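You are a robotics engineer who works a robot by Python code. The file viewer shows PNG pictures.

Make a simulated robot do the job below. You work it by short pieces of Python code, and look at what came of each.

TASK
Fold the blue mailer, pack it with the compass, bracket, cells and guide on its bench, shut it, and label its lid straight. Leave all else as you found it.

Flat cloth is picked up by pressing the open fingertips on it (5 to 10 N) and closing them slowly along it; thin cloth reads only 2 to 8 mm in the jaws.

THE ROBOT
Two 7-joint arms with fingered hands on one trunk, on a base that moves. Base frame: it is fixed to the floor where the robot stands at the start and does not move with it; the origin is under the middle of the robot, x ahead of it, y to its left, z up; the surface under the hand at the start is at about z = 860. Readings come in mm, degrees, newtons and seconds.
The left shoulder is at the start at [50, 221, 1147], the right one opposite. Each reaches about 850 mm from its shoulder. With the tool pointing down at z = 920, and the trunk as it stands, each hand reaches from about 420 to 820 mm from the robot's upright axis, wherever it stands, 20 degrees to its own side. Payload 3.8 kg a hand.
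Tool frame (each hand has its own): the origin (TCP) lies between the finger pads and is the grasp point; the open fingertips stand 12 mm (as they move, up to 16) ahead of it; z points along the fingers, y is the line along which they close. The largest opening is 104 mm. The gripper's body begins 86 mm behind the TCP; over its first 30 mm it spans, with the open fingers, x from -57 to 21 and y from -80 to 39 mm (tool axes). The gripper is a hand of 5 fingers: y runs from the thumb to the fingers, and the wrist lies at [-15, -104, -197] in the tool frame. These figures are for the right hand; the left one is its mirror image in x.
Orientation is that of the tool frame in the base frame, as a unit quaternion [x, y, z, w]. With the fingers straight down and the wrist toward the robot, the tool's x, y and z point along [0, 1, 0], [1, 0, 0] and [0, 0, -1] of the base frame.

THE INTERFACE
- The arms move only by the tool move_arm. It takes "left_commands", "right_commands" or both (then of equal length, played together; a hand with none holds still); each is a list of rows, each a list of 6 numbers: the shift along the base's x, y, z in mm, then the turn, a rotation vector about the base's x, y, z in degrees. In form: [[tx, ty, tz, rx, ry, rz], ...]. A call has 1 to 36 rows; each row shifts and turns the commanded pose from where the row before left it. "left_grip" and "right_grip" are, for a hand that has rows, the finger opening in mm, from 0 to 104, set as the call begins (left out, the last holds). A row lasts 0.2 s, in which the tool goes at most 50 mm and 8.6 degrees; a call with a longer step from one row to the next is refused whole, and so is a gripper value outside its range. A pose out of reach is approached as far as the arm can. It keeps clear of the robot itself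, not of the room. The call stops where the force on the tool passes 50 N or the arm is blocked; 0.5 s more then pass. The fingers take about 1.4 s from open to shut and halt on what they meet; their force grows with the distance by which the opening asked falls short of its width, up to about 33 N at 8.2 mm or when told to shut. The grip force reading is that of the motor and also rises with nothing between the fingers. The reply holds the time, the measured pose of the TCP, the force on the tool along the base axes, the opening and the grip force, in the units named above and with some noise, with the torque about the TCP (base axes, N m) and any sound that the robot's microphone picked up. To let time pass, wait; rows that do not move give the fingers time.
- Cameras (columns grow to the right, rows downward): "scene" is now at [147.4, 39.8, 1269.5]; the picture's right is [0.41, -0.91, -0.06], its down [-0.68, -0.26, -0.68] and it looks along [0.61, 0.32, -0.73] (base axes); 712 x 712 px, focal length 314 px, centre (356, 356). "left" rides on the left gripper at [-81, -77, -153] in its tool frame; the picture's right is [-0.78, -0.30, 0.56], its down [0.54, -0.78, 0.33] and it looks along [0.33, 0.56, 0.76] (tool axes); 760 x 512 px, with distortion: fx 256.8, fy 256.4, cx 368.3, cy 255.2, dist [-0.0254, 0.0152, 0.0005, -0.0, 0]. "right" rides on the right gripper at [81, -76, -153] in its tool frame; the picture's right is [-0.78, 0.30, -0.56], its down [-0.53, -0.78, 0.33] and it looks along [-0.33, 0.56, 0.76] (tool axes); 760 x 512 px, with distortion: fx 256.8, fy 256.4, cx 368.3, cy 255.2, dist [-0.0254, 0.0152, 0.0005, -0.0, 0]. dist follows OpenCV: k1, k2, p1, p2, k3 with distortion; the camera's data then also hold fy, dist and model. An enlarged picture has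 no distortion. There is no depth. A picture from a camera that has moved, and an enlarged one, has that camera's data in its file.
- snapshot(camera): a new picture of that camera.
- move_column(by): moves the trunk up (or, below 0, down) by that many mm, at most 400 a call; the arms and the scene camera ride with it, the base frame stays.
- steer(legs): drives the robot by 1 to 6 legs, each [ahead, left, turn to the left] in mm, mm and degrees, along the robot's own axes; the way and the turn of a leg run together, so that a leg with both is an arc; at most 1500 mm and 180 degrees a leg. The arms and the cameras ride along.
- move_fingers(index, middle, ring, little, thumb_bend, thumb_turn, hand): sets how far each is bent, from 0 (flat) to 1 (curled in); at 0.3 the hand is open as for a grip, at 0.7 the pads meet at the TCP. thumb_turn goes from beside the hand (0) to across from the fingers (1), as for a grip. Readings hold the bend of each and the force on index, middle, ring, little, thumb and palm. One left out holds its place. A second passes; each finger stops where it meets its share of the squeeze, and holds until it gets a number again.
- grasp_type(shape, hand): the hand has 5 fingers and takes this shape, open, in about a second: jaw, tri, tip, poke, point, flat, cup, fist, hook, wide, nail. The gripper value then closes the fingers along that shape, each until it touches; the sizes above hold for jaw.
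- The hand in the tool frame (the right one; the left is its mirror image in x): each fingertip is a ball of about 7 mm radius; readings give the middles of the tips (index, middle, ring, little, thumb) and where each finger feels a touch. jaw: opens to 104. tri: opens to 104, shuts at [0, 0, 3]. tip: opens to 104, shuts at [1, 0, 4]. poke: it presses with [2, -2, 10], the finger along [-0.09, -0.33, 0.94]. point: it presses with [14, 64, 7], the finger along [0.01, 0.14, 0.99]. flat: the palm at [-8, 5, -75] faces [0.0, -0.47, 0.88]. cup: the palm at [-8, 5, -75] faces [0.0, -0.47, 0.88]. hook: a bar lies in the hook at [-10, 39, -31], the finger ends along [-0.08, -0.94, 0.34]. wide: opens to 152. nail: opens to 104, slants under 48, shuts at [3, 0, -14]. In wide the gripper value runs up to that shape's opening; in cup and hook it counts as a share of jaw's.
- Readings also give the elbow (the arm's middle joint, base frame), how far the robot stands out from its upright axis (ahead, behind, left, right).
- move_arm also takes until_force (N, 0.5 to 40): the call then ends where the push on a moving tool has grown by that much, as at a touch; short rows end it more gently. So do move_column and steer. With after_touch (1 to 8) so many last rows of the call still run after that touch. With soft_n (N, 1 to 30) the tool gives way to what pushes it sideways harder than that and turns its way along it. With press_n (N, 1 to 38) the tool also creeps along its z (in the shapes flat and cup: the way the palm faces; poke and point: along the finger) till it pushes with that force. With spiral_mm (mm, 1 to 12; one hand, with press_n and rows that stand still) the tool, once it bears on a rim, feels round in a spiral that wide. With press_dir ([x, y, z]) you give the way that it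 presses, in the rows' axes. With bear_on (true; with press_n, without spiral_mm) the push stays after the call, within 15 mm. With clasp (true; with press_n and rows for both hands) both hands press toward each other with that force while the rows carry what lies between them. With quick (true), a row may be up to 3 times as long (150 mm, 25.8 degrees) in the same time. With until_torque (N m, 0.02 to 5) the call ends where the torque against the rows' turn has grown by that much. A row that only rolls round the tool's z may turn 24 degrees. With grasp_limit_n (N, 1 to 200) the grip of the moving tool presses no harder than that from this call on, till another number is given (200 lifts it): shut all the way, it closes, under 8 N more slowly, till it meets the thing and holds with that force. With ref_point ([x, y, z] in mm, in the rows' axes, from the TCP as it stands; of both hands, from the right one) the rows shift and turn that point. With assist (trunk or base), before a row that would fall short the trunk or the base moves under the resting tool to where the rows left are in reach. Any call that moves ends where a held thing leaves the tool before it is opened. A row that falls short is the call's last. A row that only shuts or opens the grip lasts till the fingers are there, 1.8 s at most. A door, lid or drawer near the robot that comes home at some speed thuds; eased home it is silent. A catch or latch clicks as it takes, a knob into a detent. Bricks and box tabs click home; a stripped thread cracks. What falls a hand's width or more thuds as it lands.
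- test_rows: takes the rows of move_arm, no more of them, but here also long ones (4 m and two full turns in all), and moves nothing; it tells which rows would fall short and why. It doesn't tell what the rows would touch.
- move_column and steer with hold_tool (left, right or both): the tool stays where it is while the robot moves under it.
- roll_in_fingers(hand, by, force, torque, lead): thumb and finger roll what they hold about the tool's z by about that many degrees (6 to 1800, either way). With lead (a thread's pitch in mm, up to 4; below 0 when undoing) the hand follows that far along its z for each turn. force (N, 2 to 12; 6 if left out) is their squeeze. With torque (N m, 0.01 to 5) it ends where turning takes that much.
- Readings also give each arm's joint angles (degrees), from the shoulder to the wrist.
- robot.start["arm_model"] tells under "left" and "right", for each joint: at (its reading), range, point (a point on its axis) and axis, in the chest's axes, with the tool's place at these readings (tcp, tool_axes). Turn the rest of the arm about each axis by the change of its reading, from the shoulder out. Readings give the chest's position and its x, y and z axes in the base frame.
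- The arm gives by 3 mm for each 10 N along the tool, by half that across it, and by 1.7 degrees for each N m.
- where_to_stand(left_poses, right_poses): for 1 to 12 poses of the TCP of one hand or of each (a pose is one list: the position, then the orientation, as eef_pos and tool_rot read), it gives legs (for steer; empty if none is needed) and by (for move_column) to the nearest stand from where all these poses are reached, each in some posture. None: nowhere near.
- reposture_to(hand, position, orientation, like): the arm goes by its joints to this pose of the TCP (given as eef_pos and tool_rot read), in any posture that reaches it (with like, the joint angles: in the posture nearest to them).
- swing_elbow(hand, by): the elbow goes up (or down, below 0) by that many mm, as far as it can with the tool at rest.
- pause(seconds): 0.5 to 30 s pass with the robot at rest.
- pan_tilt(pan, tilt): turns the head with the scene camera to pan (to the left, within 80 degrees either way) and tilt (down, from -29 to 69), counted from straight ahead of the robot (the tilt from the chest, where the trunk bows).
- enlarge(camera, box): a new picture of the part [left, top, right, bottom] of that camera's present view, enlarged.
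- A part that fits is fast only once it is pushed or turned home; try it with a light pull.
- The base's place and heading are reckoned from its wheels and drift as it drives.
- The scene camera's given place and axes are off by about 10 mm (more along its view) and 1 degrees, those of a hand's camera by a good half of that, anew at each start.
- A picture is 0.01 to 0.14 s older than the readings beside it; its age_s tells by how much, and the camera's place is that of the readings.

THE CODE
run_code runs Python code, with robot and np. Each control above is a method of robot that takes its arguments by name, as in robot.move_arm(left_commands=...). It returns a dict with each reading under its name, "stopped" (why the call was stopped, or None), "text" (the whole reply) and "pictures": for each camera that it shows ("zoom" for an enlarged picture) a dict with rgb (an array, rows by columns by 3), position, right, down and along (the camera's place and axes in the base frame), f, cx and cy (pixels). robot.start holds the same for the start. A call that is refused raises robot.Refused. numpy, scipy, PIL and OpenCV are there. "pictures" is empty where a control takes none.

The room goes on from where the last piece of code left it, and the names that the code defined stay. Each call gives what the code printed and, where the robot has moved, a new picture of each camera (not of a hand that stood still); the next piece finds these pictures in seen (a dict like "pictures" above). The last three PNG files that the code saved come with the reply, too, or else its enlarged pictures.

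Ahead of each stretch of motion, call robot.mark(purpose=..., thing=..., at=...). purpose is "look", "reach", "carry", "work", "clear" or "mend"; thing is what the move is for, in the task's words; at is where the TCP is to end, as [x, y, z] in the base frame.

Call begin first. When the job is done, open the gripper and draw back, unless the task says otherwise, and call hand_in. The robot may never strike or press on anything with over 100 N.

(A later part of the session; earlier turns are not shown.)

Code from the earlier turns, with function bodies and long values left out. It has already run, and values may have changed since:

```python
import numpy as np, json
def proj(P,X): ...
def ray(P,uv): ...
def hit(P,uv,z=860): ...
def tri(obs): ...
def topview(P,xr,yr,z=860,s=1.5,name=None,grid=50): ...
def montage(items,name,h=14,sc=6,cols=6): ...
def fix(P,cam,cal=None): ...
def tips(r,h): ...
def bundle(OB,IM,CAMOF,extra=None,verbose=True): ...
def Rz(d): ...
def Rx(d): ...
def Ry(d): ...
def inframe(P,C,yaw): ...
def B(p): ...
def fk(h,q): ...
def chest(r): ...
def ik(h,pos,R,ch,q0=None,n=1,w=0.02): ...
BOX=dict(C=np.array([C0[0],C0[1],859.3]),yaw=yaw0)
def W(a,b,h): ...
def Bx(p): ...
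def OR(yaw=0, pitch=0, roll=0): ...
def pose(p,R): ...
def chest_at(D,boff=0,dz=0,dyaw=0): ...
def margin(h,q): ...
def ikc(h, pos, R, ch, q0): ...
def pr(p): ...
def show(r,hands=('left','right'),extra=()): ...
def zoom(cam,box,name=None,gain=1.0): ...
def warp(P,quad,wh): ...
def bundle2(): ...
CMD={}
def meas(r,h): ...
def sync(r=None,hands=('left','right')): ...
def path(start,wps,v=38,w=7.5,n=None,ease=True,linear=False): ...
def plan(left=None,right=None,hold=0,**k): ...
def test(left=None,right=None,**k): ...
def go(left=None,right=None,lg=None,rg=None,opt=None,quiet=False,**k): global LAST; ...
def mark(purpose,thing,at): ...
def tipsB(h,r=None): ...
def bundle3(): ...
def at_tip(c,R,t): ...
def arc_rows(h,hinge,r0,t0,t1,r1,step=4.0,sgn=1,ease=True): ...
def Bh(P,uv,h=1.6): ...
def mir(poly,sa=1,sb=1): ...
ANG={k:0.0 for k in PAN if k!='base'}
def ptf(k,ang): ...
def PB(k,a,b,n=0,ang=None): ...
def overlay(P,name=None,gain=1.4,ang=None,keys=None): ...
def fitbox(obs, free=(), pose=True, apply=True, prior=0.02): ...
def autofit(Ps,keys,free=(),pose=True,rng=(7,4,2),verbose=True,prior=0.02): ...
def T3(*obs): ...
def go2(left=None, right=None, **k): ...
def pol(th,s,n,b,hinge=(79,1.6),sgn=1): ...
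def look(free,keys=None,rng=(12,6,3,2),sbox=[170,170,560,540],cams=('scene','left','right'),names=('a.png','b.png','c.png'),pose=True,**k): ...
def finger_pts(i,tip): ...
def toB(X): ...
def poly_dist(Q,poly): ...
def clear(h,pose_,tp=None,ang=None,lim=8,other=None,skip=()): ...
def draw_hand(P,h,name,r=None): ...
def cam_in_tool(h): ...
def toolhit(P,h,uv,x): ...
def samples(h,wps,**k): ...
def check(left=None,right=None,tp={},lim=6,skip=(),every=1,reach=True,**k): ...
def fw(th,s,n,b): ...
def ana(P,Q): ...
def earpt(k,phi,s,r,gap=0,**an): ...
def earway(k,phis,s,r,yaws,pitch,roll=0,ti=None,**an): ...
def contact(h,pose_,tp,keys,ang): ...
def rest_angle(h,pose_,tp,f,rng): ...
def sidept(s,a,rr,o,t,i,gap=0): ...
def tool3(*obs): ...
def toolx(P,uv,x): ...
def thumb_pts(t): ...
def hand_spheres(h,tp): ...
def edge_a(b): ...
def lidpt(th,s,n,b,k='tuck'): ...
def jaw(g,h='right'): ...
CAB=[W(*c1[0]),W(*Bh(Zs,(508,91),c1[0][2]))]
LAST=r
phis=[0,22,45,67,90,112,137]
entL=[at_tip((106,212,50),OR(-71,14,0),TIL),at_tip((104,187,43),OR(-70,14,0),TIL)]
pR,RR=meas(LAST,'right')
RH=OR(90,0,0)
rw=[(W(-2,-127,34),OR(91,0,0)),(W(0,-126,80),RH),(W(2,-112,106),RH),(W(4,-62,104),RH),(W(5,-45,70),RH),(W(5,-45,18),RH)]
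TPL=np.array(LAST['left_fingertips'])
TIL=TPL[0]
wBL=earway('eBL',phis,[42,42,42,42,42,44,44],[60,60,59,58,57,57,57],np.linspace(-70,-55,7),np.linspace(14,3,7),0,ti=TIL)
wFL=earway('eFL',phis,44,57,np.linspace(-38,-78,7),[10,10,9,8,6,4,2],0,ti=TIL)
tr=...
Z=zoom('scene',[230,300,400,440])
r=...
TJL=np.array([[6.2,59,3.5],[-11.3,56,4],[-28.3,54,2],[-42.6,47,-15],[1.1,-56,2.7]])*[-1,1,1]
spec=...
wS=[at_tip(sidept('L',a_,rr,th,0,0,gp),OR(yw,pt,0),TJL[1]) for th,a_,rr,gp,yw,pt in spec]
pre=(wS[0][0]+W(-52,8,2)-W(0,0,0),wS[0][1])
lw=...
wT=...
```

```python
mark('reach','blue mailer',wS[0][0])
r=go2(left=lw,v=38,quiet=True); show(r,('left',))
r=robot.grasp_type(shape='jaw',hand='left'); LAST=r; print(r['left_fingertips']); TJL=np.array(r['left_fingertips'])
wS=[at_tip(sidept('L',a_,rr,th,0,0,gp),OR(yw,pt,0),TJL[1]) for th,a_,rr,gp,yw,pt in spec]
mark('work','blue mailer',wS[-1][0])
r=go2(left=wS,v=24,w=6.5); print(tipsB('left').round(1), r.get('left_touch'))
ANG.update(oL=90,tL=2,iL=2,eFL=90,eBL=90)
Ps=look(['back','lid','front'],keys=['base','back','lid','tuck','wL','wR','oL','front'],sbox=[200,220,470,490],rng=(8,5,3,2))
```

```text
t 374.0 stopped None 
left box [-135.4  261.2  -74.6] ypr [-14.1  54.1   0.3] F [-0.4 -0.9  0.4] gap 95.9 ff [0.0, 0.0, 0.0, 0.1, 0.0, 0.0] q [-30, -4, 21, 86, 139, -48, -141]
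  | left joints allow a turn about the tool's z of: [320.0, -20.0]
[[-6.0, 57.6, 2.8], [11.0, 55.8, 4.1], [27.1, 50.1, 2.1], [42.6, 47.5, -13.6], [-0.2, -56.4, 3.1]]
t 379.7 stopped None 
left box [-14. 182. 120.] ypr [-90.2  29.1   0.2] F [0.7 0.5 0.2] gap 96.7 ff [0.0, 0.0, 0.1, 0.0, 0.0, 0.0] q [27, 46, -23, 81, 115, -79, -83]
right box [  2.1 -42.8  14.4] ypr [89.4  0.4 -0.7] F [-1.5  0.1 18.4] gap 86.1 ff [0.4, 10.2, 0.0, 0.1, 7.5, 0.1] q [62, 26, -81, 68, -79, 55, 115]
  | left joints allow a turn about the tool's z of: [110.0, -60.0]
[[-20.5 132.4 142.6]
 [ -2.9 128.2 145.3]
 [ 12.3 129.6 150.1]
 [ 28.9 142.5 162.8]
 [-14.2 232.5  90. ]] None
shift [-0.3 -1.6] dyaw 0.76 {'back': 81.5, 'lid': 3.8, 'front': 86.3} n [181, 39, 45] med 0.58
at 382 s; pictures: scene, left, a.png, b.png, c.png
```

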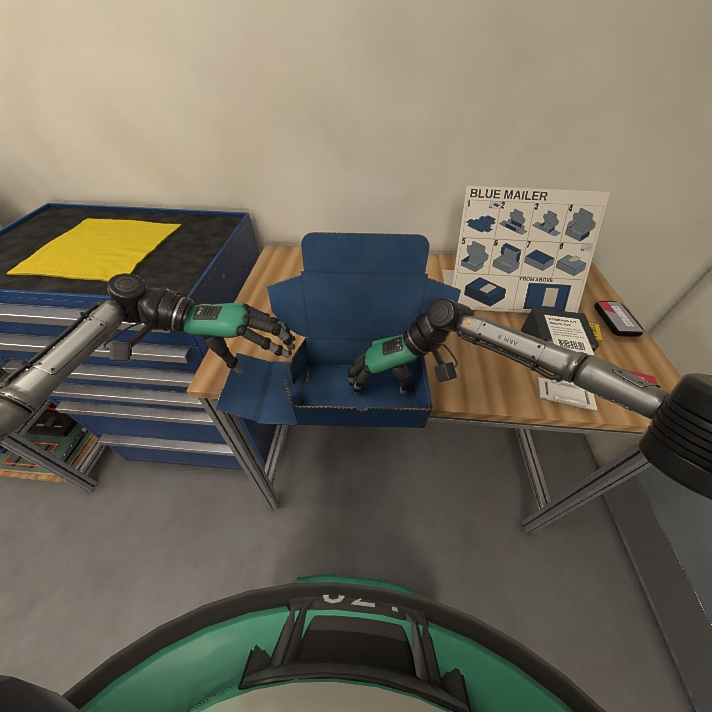

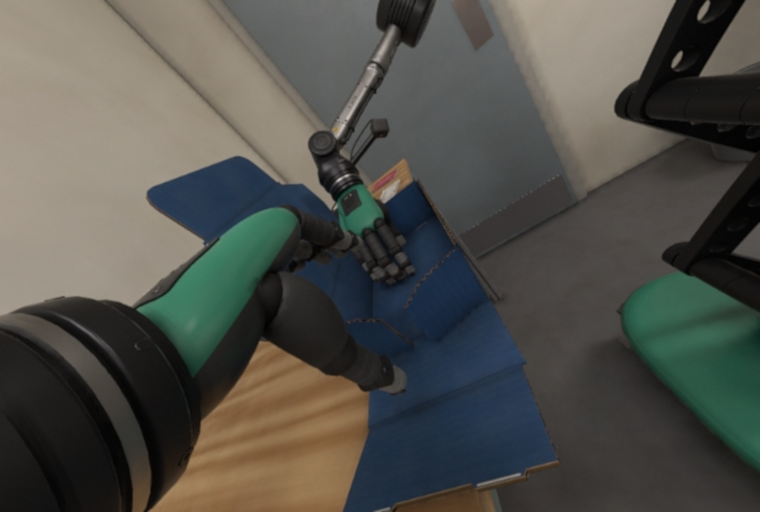

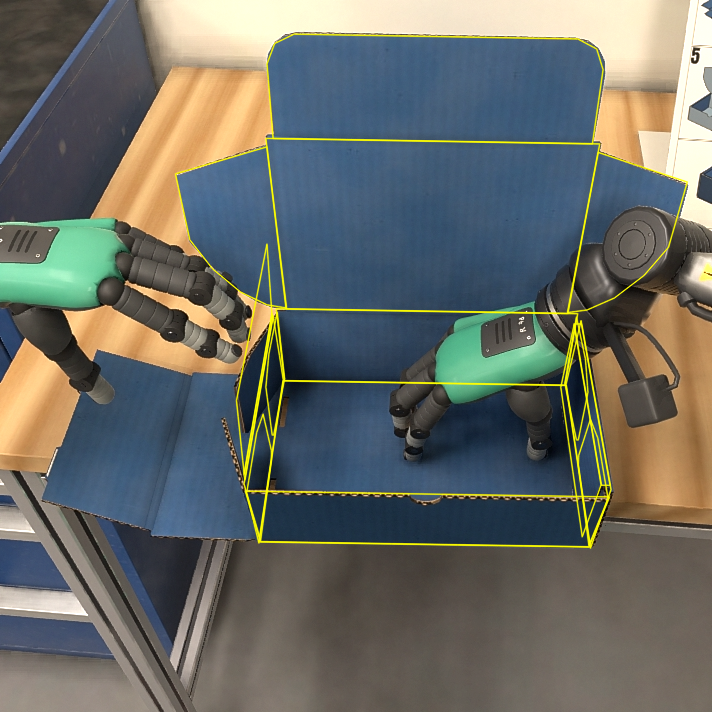

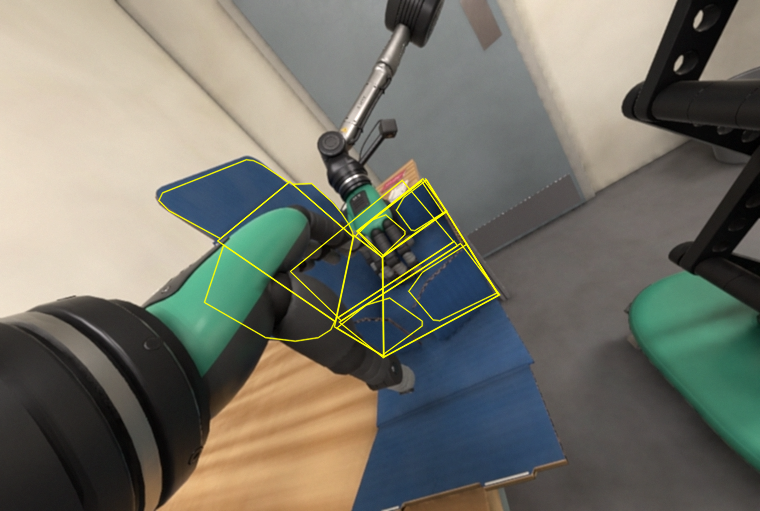

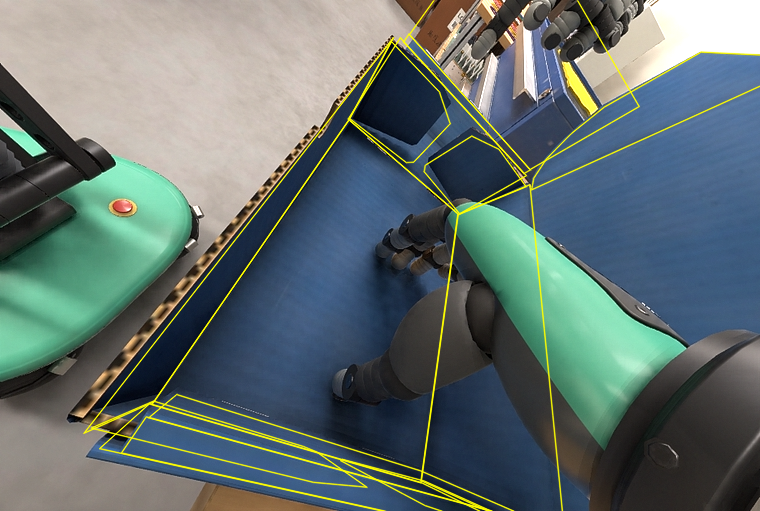

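```python
ANG.update(oL=6,tL=12,iL=2,eFL=70,eBL=70,back=84,lid=1)
Za=zoom('scene',[205,330,325,440],'a.png',1.8); Zb=zoom('left',[330,230,570,440],'b.png',2.0); Zc=zoom('right',[340,50,540,220],'c.png',2.6)
```

```text
at 386 s; pictures: a.png, b.png, c.png
```

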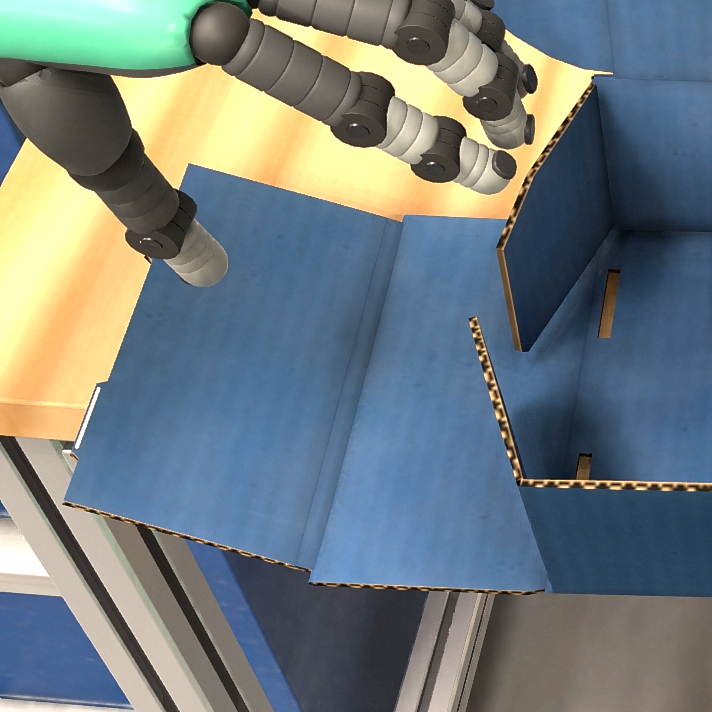

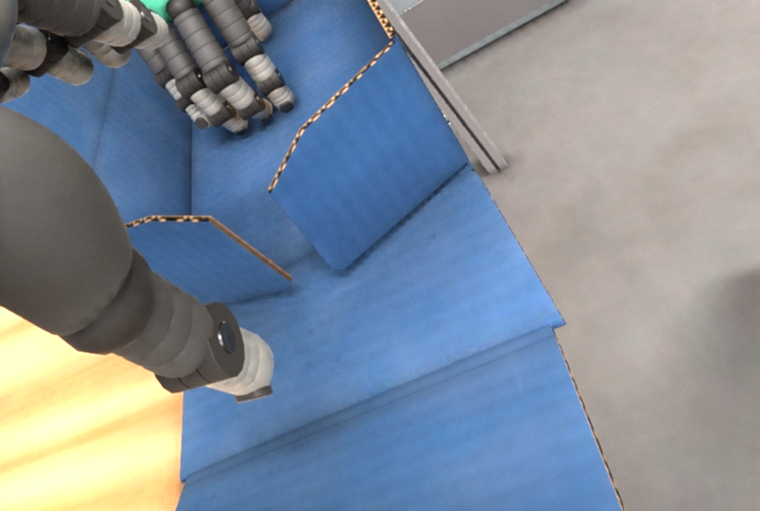

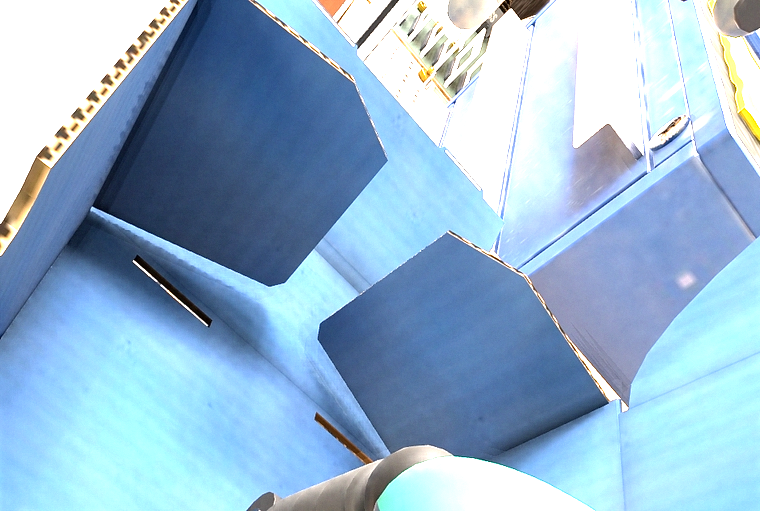

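```python
obs=[(Za,(64,502),'iL',-73,284.7),(Za,(188,164),'iL',73,284.7),(Za,(310,582),'oL',-80,203.8),(Za,(404,215),'oL',80,203.8),
(Za,(474,319),'eFL',-138.2,197.5),(Za,(502,249),'eBL',138.2,197.5),(Za,(521,482),'eFL',-153.5,122.5),(Za,(595,83),'eBL',153.5,122.5),(Za,(524,350),'eBL',87,197.5),
(Zb,(565,323),'oL',-80,203.8),(Zb,(182,482),'oL',80,203.8),(Zb,(271,191),'eFL',-138.2,197.5),(Zb,(210,218),'eBL',138.2,197.5),(Zb,(391,42),'eFL',-153.5,122.5),(Zb,(291,279),'eBL',87,197.5),(Zb,(330,267),'eFL',-87,197.5),
(Zc,(386,160),'eFL',-138.2,197.5),(Zc,(449,232),'eBL',138.2,197.5),(Zc,(284,283),'eFL',-87,197.5),(Zc,(319,325),'eBL',87,197.5),(Zc,(609,402),'eBL',153.5,122.5),(Zc,(92,208),'base',-79,124)]
fitbox(obs,free=['oL','tL','eFL','eBL','front','back'])
for k,pts in (('eFL',[(-81.5,192),(-138.2,197.5),(-150.7,173)]),('eBL',[(81.5,192),(138.2,197.5),(150.7,173)])): print(k,[np.round(PB(k,*p),1).tolist() for p in pts])
print(np.round(PB('iL',0,284.7),1),np.round(PB('oL',0,203.8),1))
```

```text
shift [2.1 0.7] dyaw -0.56 {'oL': np.float64(1.9), 'tL': np.float64(21.6), 'eFL': np.float64(67.4), 'eBL': np.float64(71.2), 'front': np.float64(85.0), 'back': np.float64(85.4)} res mm [0.8 0.4 0.8 0.5 2.1 1.1 0.1 0.7 2.4 1.1 2.8 0.5 2.7 2.9 2.  1.9 2.4 1.3 1.9 2.2 2.1 2.5]
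eFL [[-15.3, 149.2, 9.6], [-15.1, 151.3, 66.6], [-38.8, 141.9, 77.1]]
eBL [[13.6, 144.9, 9.4], [13.0, 146.6, 66.3], [37.1, 138.8, 76.9]]
[  0.  276.8  38.9] [  0.  203.8   4.2]
at 386 s; pictures: none, as the robot has not moved
```

```python
ANG['iL']=0
TR=np.array([[6.2,59,3.5],[-11.3,56,4],[-28.3,54,2],[-42.6,47,-15],[1.1,-56,2.7]])
RK=OR(90,23,0)
hk=at_tip((-15,69,12),RK,TR[4]); print(np.round(toB(hk[0]+TR@RK.T)).tolist(),np.round(Bx(hk[0])))
print(clear('right',hk,TR,lim=10,other=(pre,TJL)))
TRc=np.array([[6,16,5],[-11,16,5],[-27,17,2],[-42,17,-11],TR[4]])
print(np.round(toB(hk[0]+TRc@RK.T)).tolist())
for th in (50,55,60,65): print(th,clear('right',hk,TRc,{'oL':th,'tL':33,'eFL':92,'eBL':94},lim=6,other=(pre,TJL)))
pR,RR=meas(LAST,'right'); CMD['right']=(pR-[0,0,5],RR)
rw=[(W(0,-42,40),OR(90,4,0)),at_tip((-12,-5,58),OR(90,18,0),TR[4]),at_tip((-15,58,66),RK,TR[4]),at_tip((-15,69,45),RK,TR[4]),at_tip((-15,69,15),RK,TR[4])]
spec=[(2,22,-52,38,22,-32,50),(8,28,-48,38,2,-38,50),(22,32,-38,38,0,-55,46),(38,33,-28,40,0,-72,40),(57,33,-16,44,0,-84,34)]
wS=[at_tip(sidept('L',a_,rr,th,ps,0,gp),OR(yw,pt,0),TJL[1]) for th,ps,a_,rr,gp,yw,pt in spec]
for (th,ps,*_),w_ in zip(spec,wS): print(th,np.round(Bx(w_[0])),rest_angle('left',w_,TJL,lambda x:{'oL':x,'tL':ps},np.arange(120,-20,-1)),clear('left',w_,TJL,{'oL':th,'tL':ps},skip=('oL','tL','iL'),other=(hk,TRc)), np.round(toB(w_[0]+TJL[[0,2,4]]@w_[1].T)).tolist())
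preL=(wS[0][0]+W(-44,26,2)-W(0,0,0),wS[0][1])
lw=[(W(-50,250,112),OR(-72,34,0)),(W(-122,288,40),OR(-45,46,0)),preL]
check(left=lw,right=rw,tp={'left':TJL,'right':TR},lim=7,v=36)
```

```text
[[-20.0, 175.0, 56.0], [-3.0, 173.0, 55.0], [14.0, 170.0, 56.0], [29.0, 157.0, 69.0], [-15.0, 69.0, 12.0]] [-14. 119.  36.]
['base:thT 2', 'eBL:lit2 4', 'table:thT 4']
[[-20.0, 136.0, 38.0], [-3.0, 136.0, 38.0], [13.0, 136.0, 41.0], [28.0, 131.0, 53.0], [-15.0, 69.0, 12.0]]
50 ['base:thT 2', 'eBL:litT 3', 'oL:mid2 3', 'table:thT 4']
55 ['base:thT 2', 'eBL:litT 3', 'oL:mid2 -1', 'oL:idx2 3', 'oL:ring2 4', 'table:thT 4']
60 ['base:thT 2', 'eBL:litT 3', 'oL:mid2 -6', 'oL:idx2 -2', 'oL:ring2 -1', 'tL:mid1 0', 'iL:mid1 0', 'table:thT 4']
65 ['base:thT 2', 'eBL:litT 3', 'oL:mid1 -9', 'oL:idx2 -6', 'oL:ring2 -6', 'tL:mid1 -6', 'tL:ring1 -0', 'tL:idx1 1', 'iL:mid1 -4', 'iL:ring1 -0', 'iL:idx1 2', 'table:thT 4']
2 [-91. 268. -46.] (np.int64(3), ('iL', 'mid1', array([-73., 273.,  -7.]))) [] [[-61.0, 242.0, -4.0], [-48.0, 273.0, -9.0], [-120.0, 285.0, -91.0]]
8 [-86. 260. -10.] (np.int64(16), ('iL', 'idx1', array([-72., 251.,  -8.]))) [] [[-58.0, 231.0, 32.0], [-42.0, 261.0, 27.0], [-112.0, 281.0, -56.0]]
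22 [-71. 259.  25.] (np.int64(28), ('iL', 'idx2', array([-57., 255.,  -7.]))) [] [[-52.0, 221.0, 64.0], [-28.0, 244.0, 59.0], [-92.0, 289.0, -18.0]]
38 [-52. 250.  58.] (np.int64(41), ('iL', 'idxT', array([-44., 247.,  -7.]))) [] [[-44.0, 204.0, 93.0], [-14.0, 220.0, 89.0], [-65.0, 289.0, 20.0]]
57 [-32. 223.  90.] (np.int64(58), ('iL', 'idxT', array([-33., 255.,  -7.]))) [] [[-33.0, 174.0, 120.0], [-1.0, 184.0, 117.0], [-37.0, 268.0, 56.0]]
9 right [-14. 119.  39.] ['base:thT 5', 'eBL:lit2 5', 'table:thT 7']
10 rows: every row is in reach
at 388 s; pictures: scene
```

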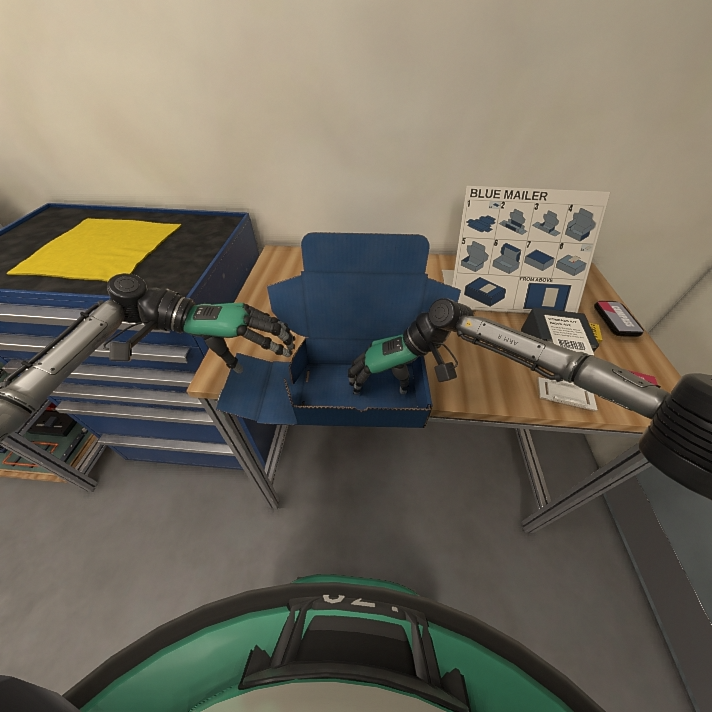

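```python
mark('mend','blue mailer',hk[0])
r=go2(left=lw,right=rw,rg=104,v=36); print(tipsB('right').round(1))
r=go(right=[(hk[0]-[0,0,1],RK)],n=1,hold=3,opt=dict(press_n=9,press_dir=[0,0,-1])); print(tipsB('right').round(1))
Zr=zoom('right',[300,120,560,320],'a.png',2.4); Zs=zoom('scene',[240,320,380,440],'b.png',1.8)
```

```text
t 391.7 stopped None 
left box [-135.8  292.2  -44.3] ypr [-32.5  50.2   0.6] F [ 1.2  0.2 -0.1] gap 96.7 ff [0.1, 0.0, 0.1, 0.1, 0.1, 0.0] q [-32, 17, 18, 88, 137, -52, -125]
right box [-15.7 117.1  36.5] ypr [89.9 22.6  0.5] F [ 0.6 -0.8  3.6] gap 97.0 ff [0.3, 0.0, 0.0, 0.1, 3.0, 0.0] q [54, 11, -72, 60, -68, 48, 104]
  | left joints allow a turn about the tool's z of: [120.0, -110.0]
  | right joints allow a turn about the tool's z of: [20.0, -30.0]
[[-21.6 172.1  56.1]
 [ -4.7 173.7  55.2]
 [ 12.8 171.4  59. ]
 [ 27.8 161.2  75.3]
 [-16.2  61.4  12.6]]
t 393.1 stopped None 
left box [-135.2  293.6  -44. ] ypr [-32.2  50.1   0.2] F [-0.8  0.1  0.3] gap 96.7 ff [0.1, 0.1, 0.0, 0.1, 0.0, 0.0] q [-32, 17, 18, 88, 137, -52, -124]
right box [-13.9 117.1  34.3] ypr [90.1 21.8  0.5] F [-0.5 -0.3  8.1] gap 96.7 ff [0.1, 0.1, 0.0, 0.0, 8.6, 0.0] q [54, 10, -73, 59, -68, 48, 104]
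  | right joints allow a turn about the tool's z of: [20.0, -30.0]
[[-21.5 172.2  54.3]
 [ -3.  173.9  52.2]
 [ 14.5 171.7  56. ]
 [ 29.5 161.8  72.5]
 [-14.2  63.6  10.7]]
at 395 s; pictures: scene, right, left, a.png, b.png
```

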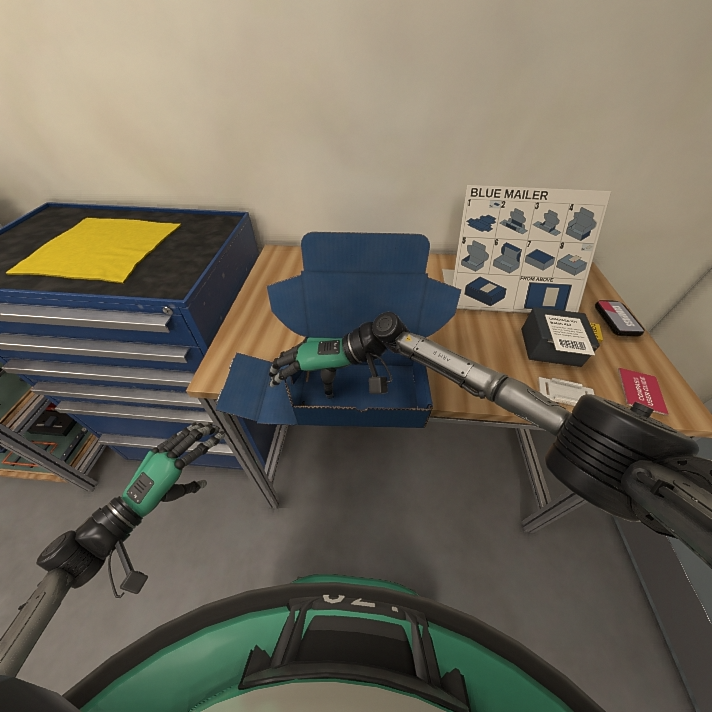

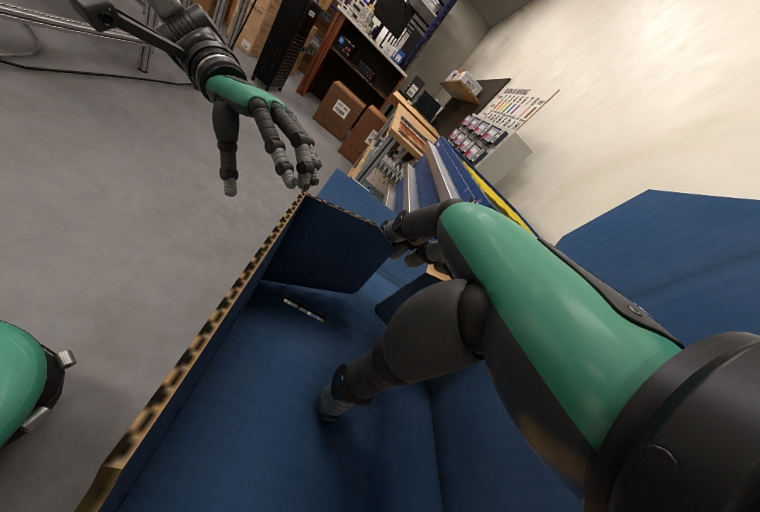

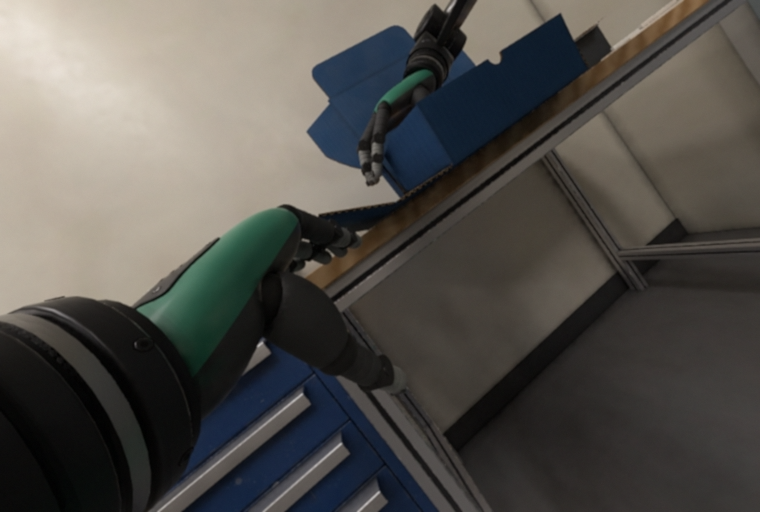

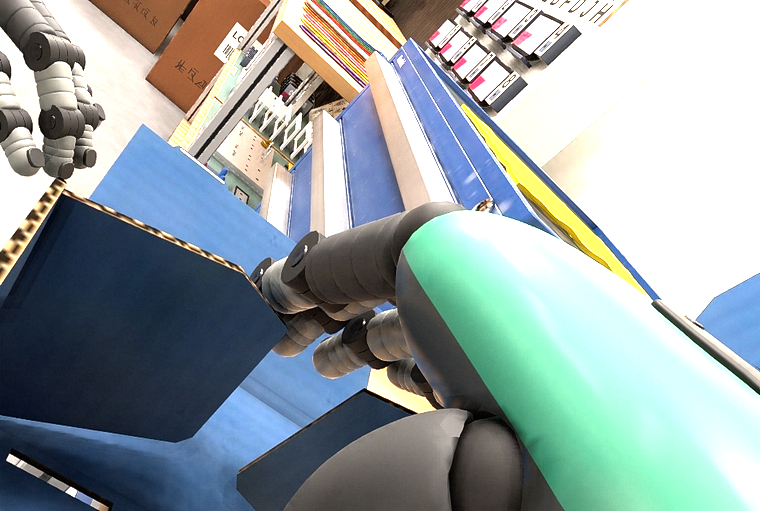

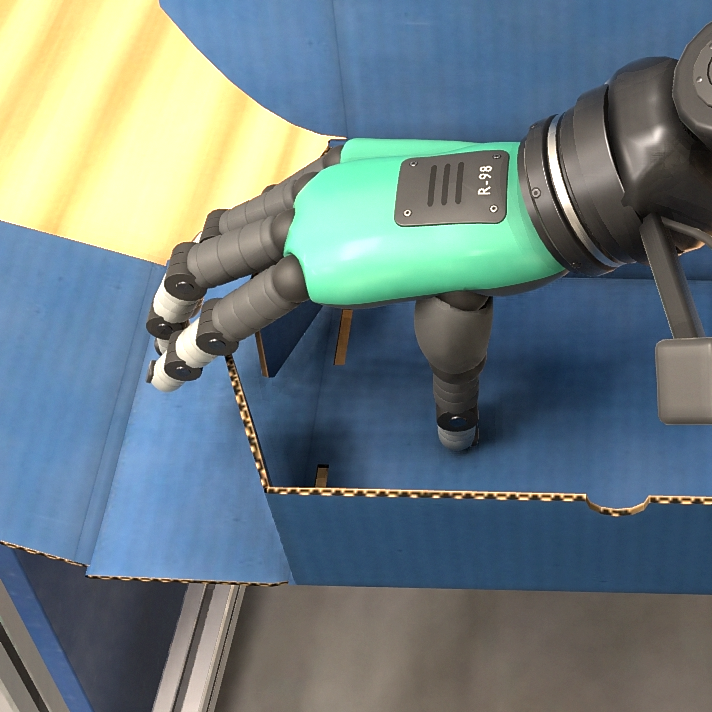

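```python
mark('mend','blue mailer',hk[0])
r=robot.move_fingers(index=0.66,middle=0.66,ring=0.66,little=0.66,hand='right'); LAST=r; show(r); print(tipsB('right').round(1),r['right_bend'],r.get('right_touch'))
ANG.update(eFL=95,eBL=95)
Zr=zoom('right',[240,120,520,340]); overlay(Zr,'a.png',2.4,keys=['eFL','eBL','base']); Zs=zoom('scene',[240,320,380,440]); overlay(Zs,'b.png',1.8,keys=['eFL','eBL','base','oL','iL'])
```

```text
t 397.3 stopped None 
left box [-135.3  293.4  -43.8] ypr [-32.3  49.9   0.1] F [ 0.2 -0.2  0. ] gap 96.7 ff [0.0, 0.0, 0.0, 0.0, 0.0, 0.1] q [-32, 17, 18, 88, 137, -52, -124]
right box [-14.7 115.9  32.5] ypr [90.2 21.7  0.3] F [-0.1 -1.6  8.2] gap 53.6 ff [0.2, 0.1, 0.0, 0.5, 8.0, 0.0] q [54, 10, -73, 59, -68, 48, 104]
[[-20.2 128.6  32.8]
 [ -4.5 129.6  34. ]
 [ 13.4 128.2  37. ]
 [ 35.  131.1  48.4]
 [-17.7  64.6  11.2]] [0.66, 0.65, 0.66, 0.58, 0.38, 0.99] [None, None, None, [-51.2, 17.2, -39.5], [3.0, -61.5, 8.4]]
at 399 s; pictures: scene, right, a.png, b.png
```

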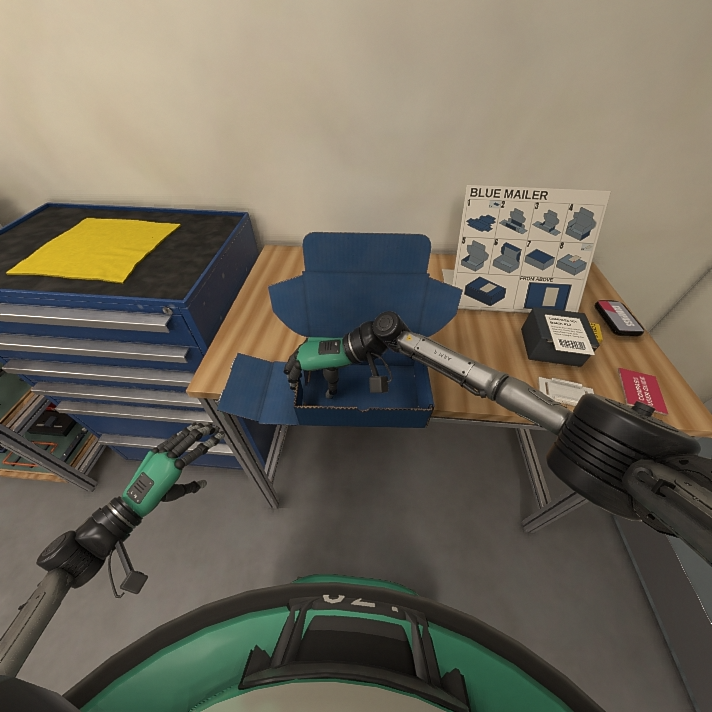

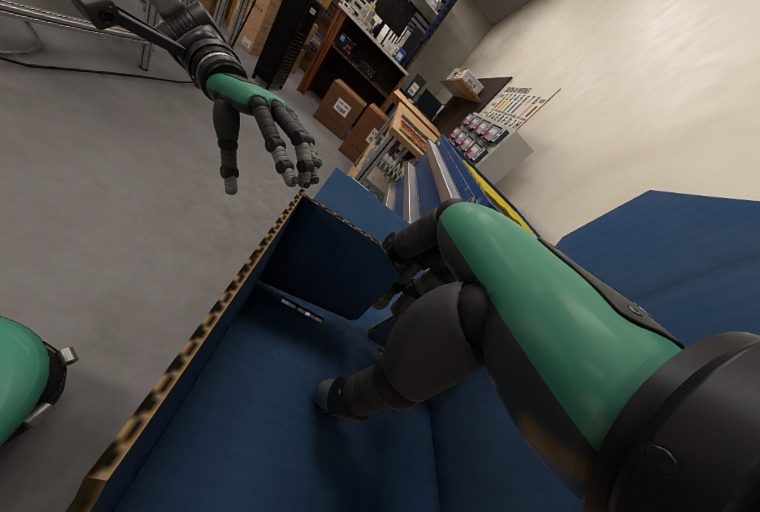

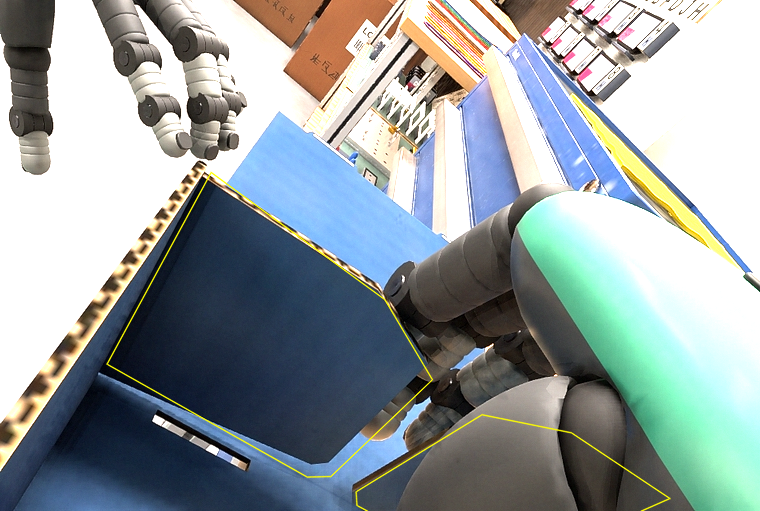

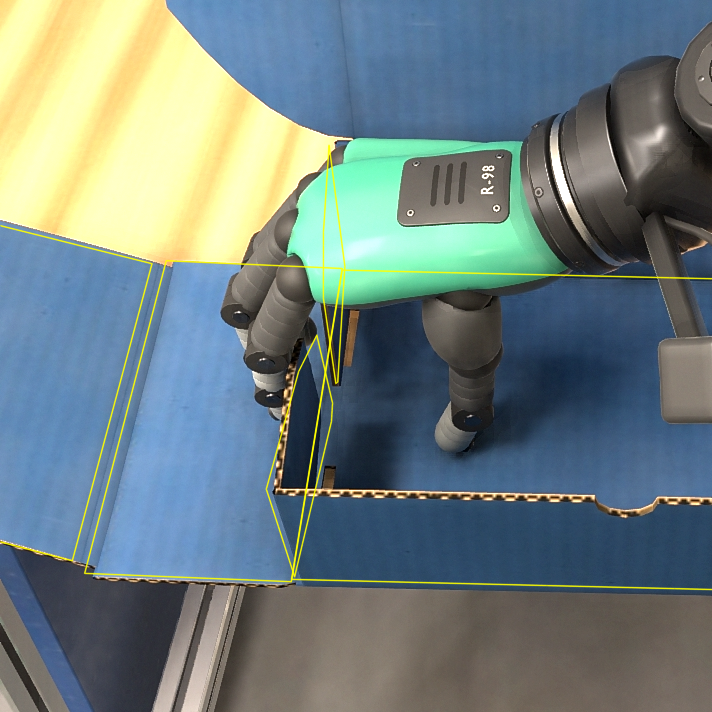

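```python
BOX['C']=W(-2,-3,0); ANG.update(eFL=88,eBL=88)
TJL=np.array(LAST['left_fingertips'])
spec[-1]=(55,35,-16,44,0,-84,34)
wS=[at_tip(sidept('L',a_,rr,th,ps,0,gp),OR(yw,pt,0),TJL[1]) for th,ps,a_,rr,gp,yw,pt in spec]
print([clear('right',meas(LAST,'right'),None,{'oL':th,'tL':35},lim=3,skip=('base','eFL','eBL'),other=(wS[-1],TJL)) for th in (50,55,58)])
mark('work','blue mailer',wS[-1][0])
r=go2(left=wS,v=22,w=6.5); print(tipsB('left').round(1), r.get('left_touch'),r.get('right_touch'))
ANG.update(oL=55,tL=35)
Ps=look(None,sbox=[220,290,400,470])
```

```text
[['oL:mid2 2'], ['oL:mid2 -2', 'oL:idx2 3'], ['oL:mid2 -5', 'oL:idx2 0', 'oL:ring2 0']]
t 400.9 stopped stopped in row 2 (right hand): the held thing left the tool; the commanded pose is now the measured one 
left box [-130.3  295.7  -44.8] ypr [-32.3  49.9   0.1] F [ 0.4 -0.1 -0.3] gap 96.7 ff [0.1, 0.0, 0.0, 0.0, 0.0, 0.0] q [-31, 17, 18, 88, 136, -52, -124]
right box [-11.5 118.9  33.6] ypr [90.2 21.4  0.3] F [ 1.4 -0.4  0.7] gap 52.2 ff [0.2, 0.0, 0.0, 0.3, 0.6, 0.0] q [55, 10, -73, 59, -68, 48, 104]
  | left joints allow a turn about the tool's z of: [120.0, -110.0]
  | stopped in row 2 (right hand): the held thing left the tool; the commanded pose is now the measured one
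t 405.3 stopped None 
left box [-34.8 227.5  88.4] ypr [-84.   34.1  -0.3] F [-0.   1.   0.4] gap 94.7 ff [0.0, 0.1, 0.0, 0.0, 0.0, 0.0] q [14, 49, -15, 81, 122, -76, -90]
right box [-11.5 118.8  33.7] ypr [90.2 21.6  0.3] F [ 0.5 -0.3  0.6] gap 51.6 ff [0.0, 0.1, 0.1, 0.1, 1.1, 0.0] q [54, 10, -73, 59, -68, 48, 104]
  | left joints allow a turn about the tool's z of: [100.0, -60.0]
[[-35.8 178.5 119.7]
 [-19.5 176.8 119.9]
 [ -3.2 181.  122.7]
 [ 11.3 195.9 134.7]
 [-40.1 275.   54.2]] None [None, None, None, None, [-2.2, -60.0, 9.3]]
at 408 s; pictures: scene, left, a.png, b.png, c.png
```

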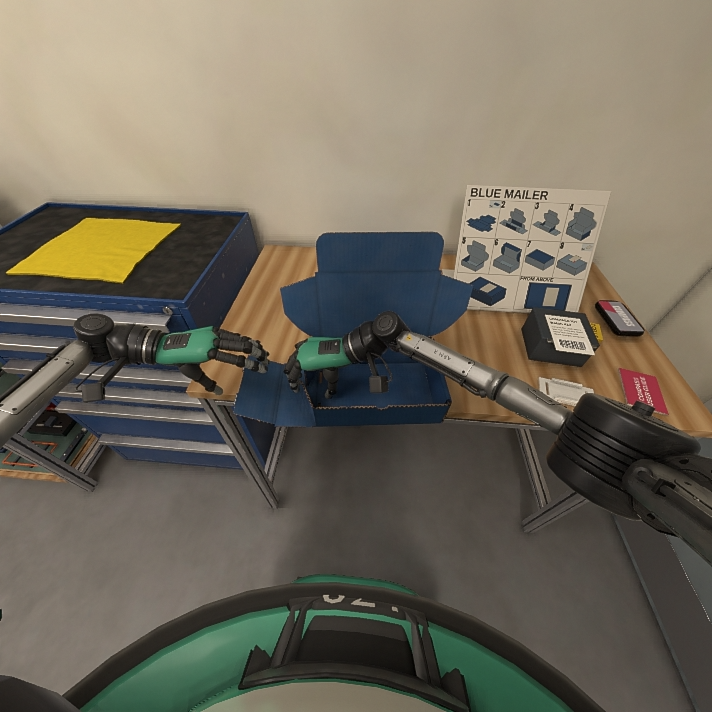

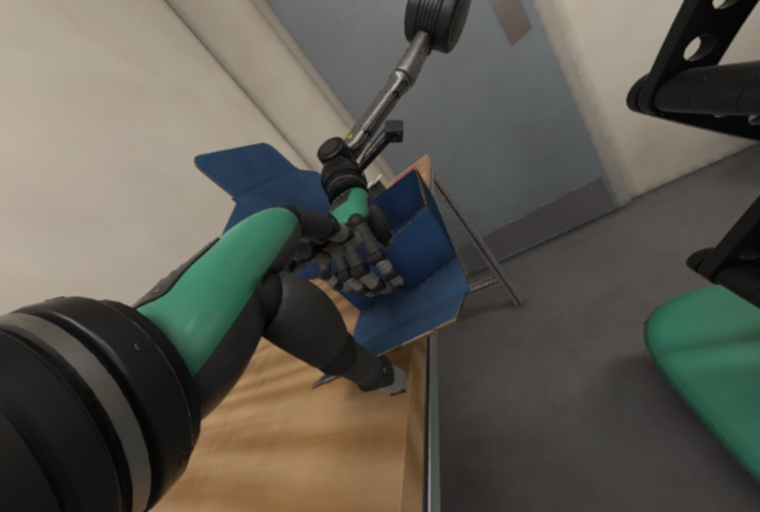

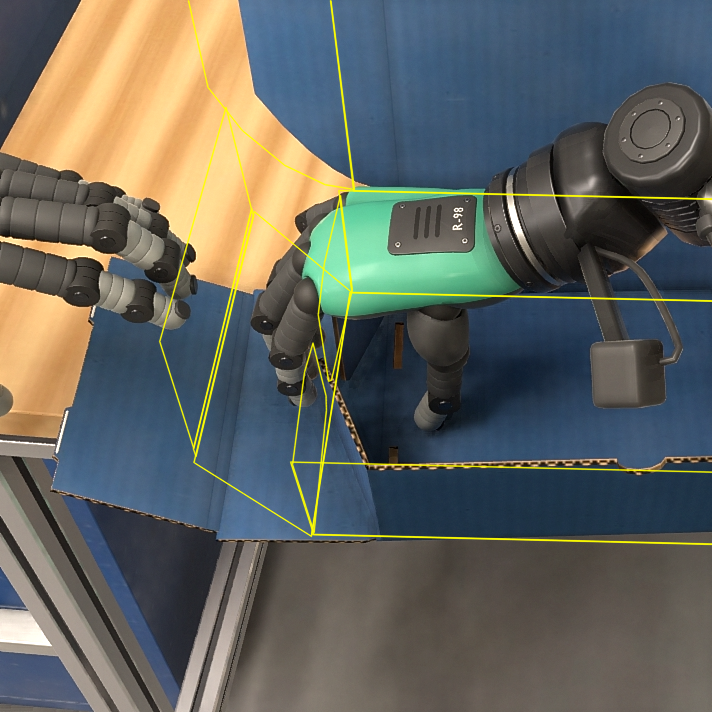

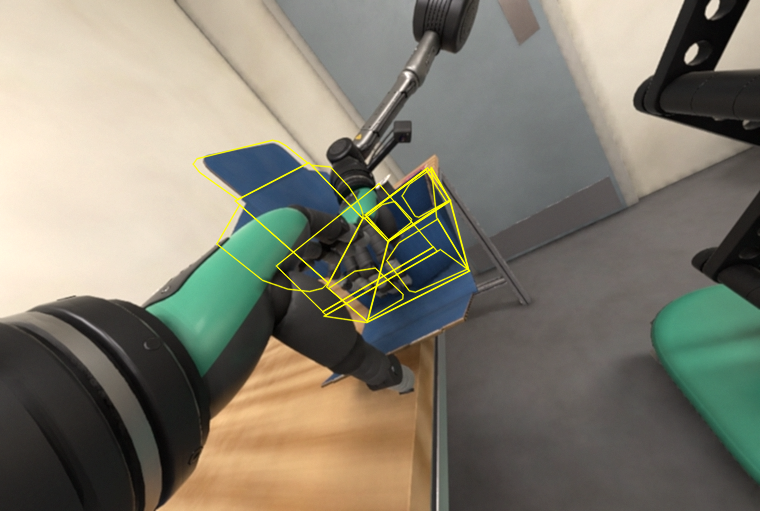

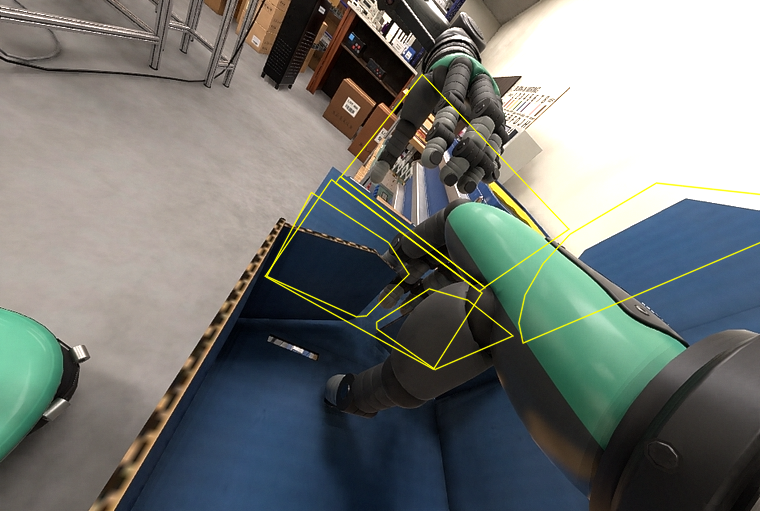

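```python
Za=zoom('scene',[220,220,490,450]); 
BOX['C']=W(0,-27,0); BOX['yaw']+=1.5; ANG.update(oL=8,tL=24,eFL=70,eBL=70)
Ps=look(['back','lid','oL','tL'],keys=['base','back','lid','tuck','wL','wR','oL','iL','front'],sbox=[220,210,490,480],rng=(16,10,6,3,2))
print(BOX,edge_a([0,60,250]),tipsB('right').round(1),tipsB('left').round(1))
```

```text
shift [ 4.4 -3.5] dyaw 2.17 {'back': 83.2, 'lid': 1.5, 'oL': 8.3, 'tL': 16.9} n [218, 59, 43] med 0.5
{'C': array([439.04, 249.4 , 860.  ]), 'yaw': -4.180469408326159} [-34.42 -26.91  -3.15] [[-11.  162.9  34. ]
 [  4.9 161.6  34. ]
 [ 22.5 160.4  38.2]
 [ 47.6 151.9  57.7]
 [-12.5 101.3  11.7]] [[-26.8 211.1 119.7]
 [-10.6 208.3 119.9]
 [  5.9 211.4 122.7]
 [ 21.3 225.4 134.7]
 [-24.9 307.6  54.2]]
at 411 s; pictures: a.png, b.png, c.png
```

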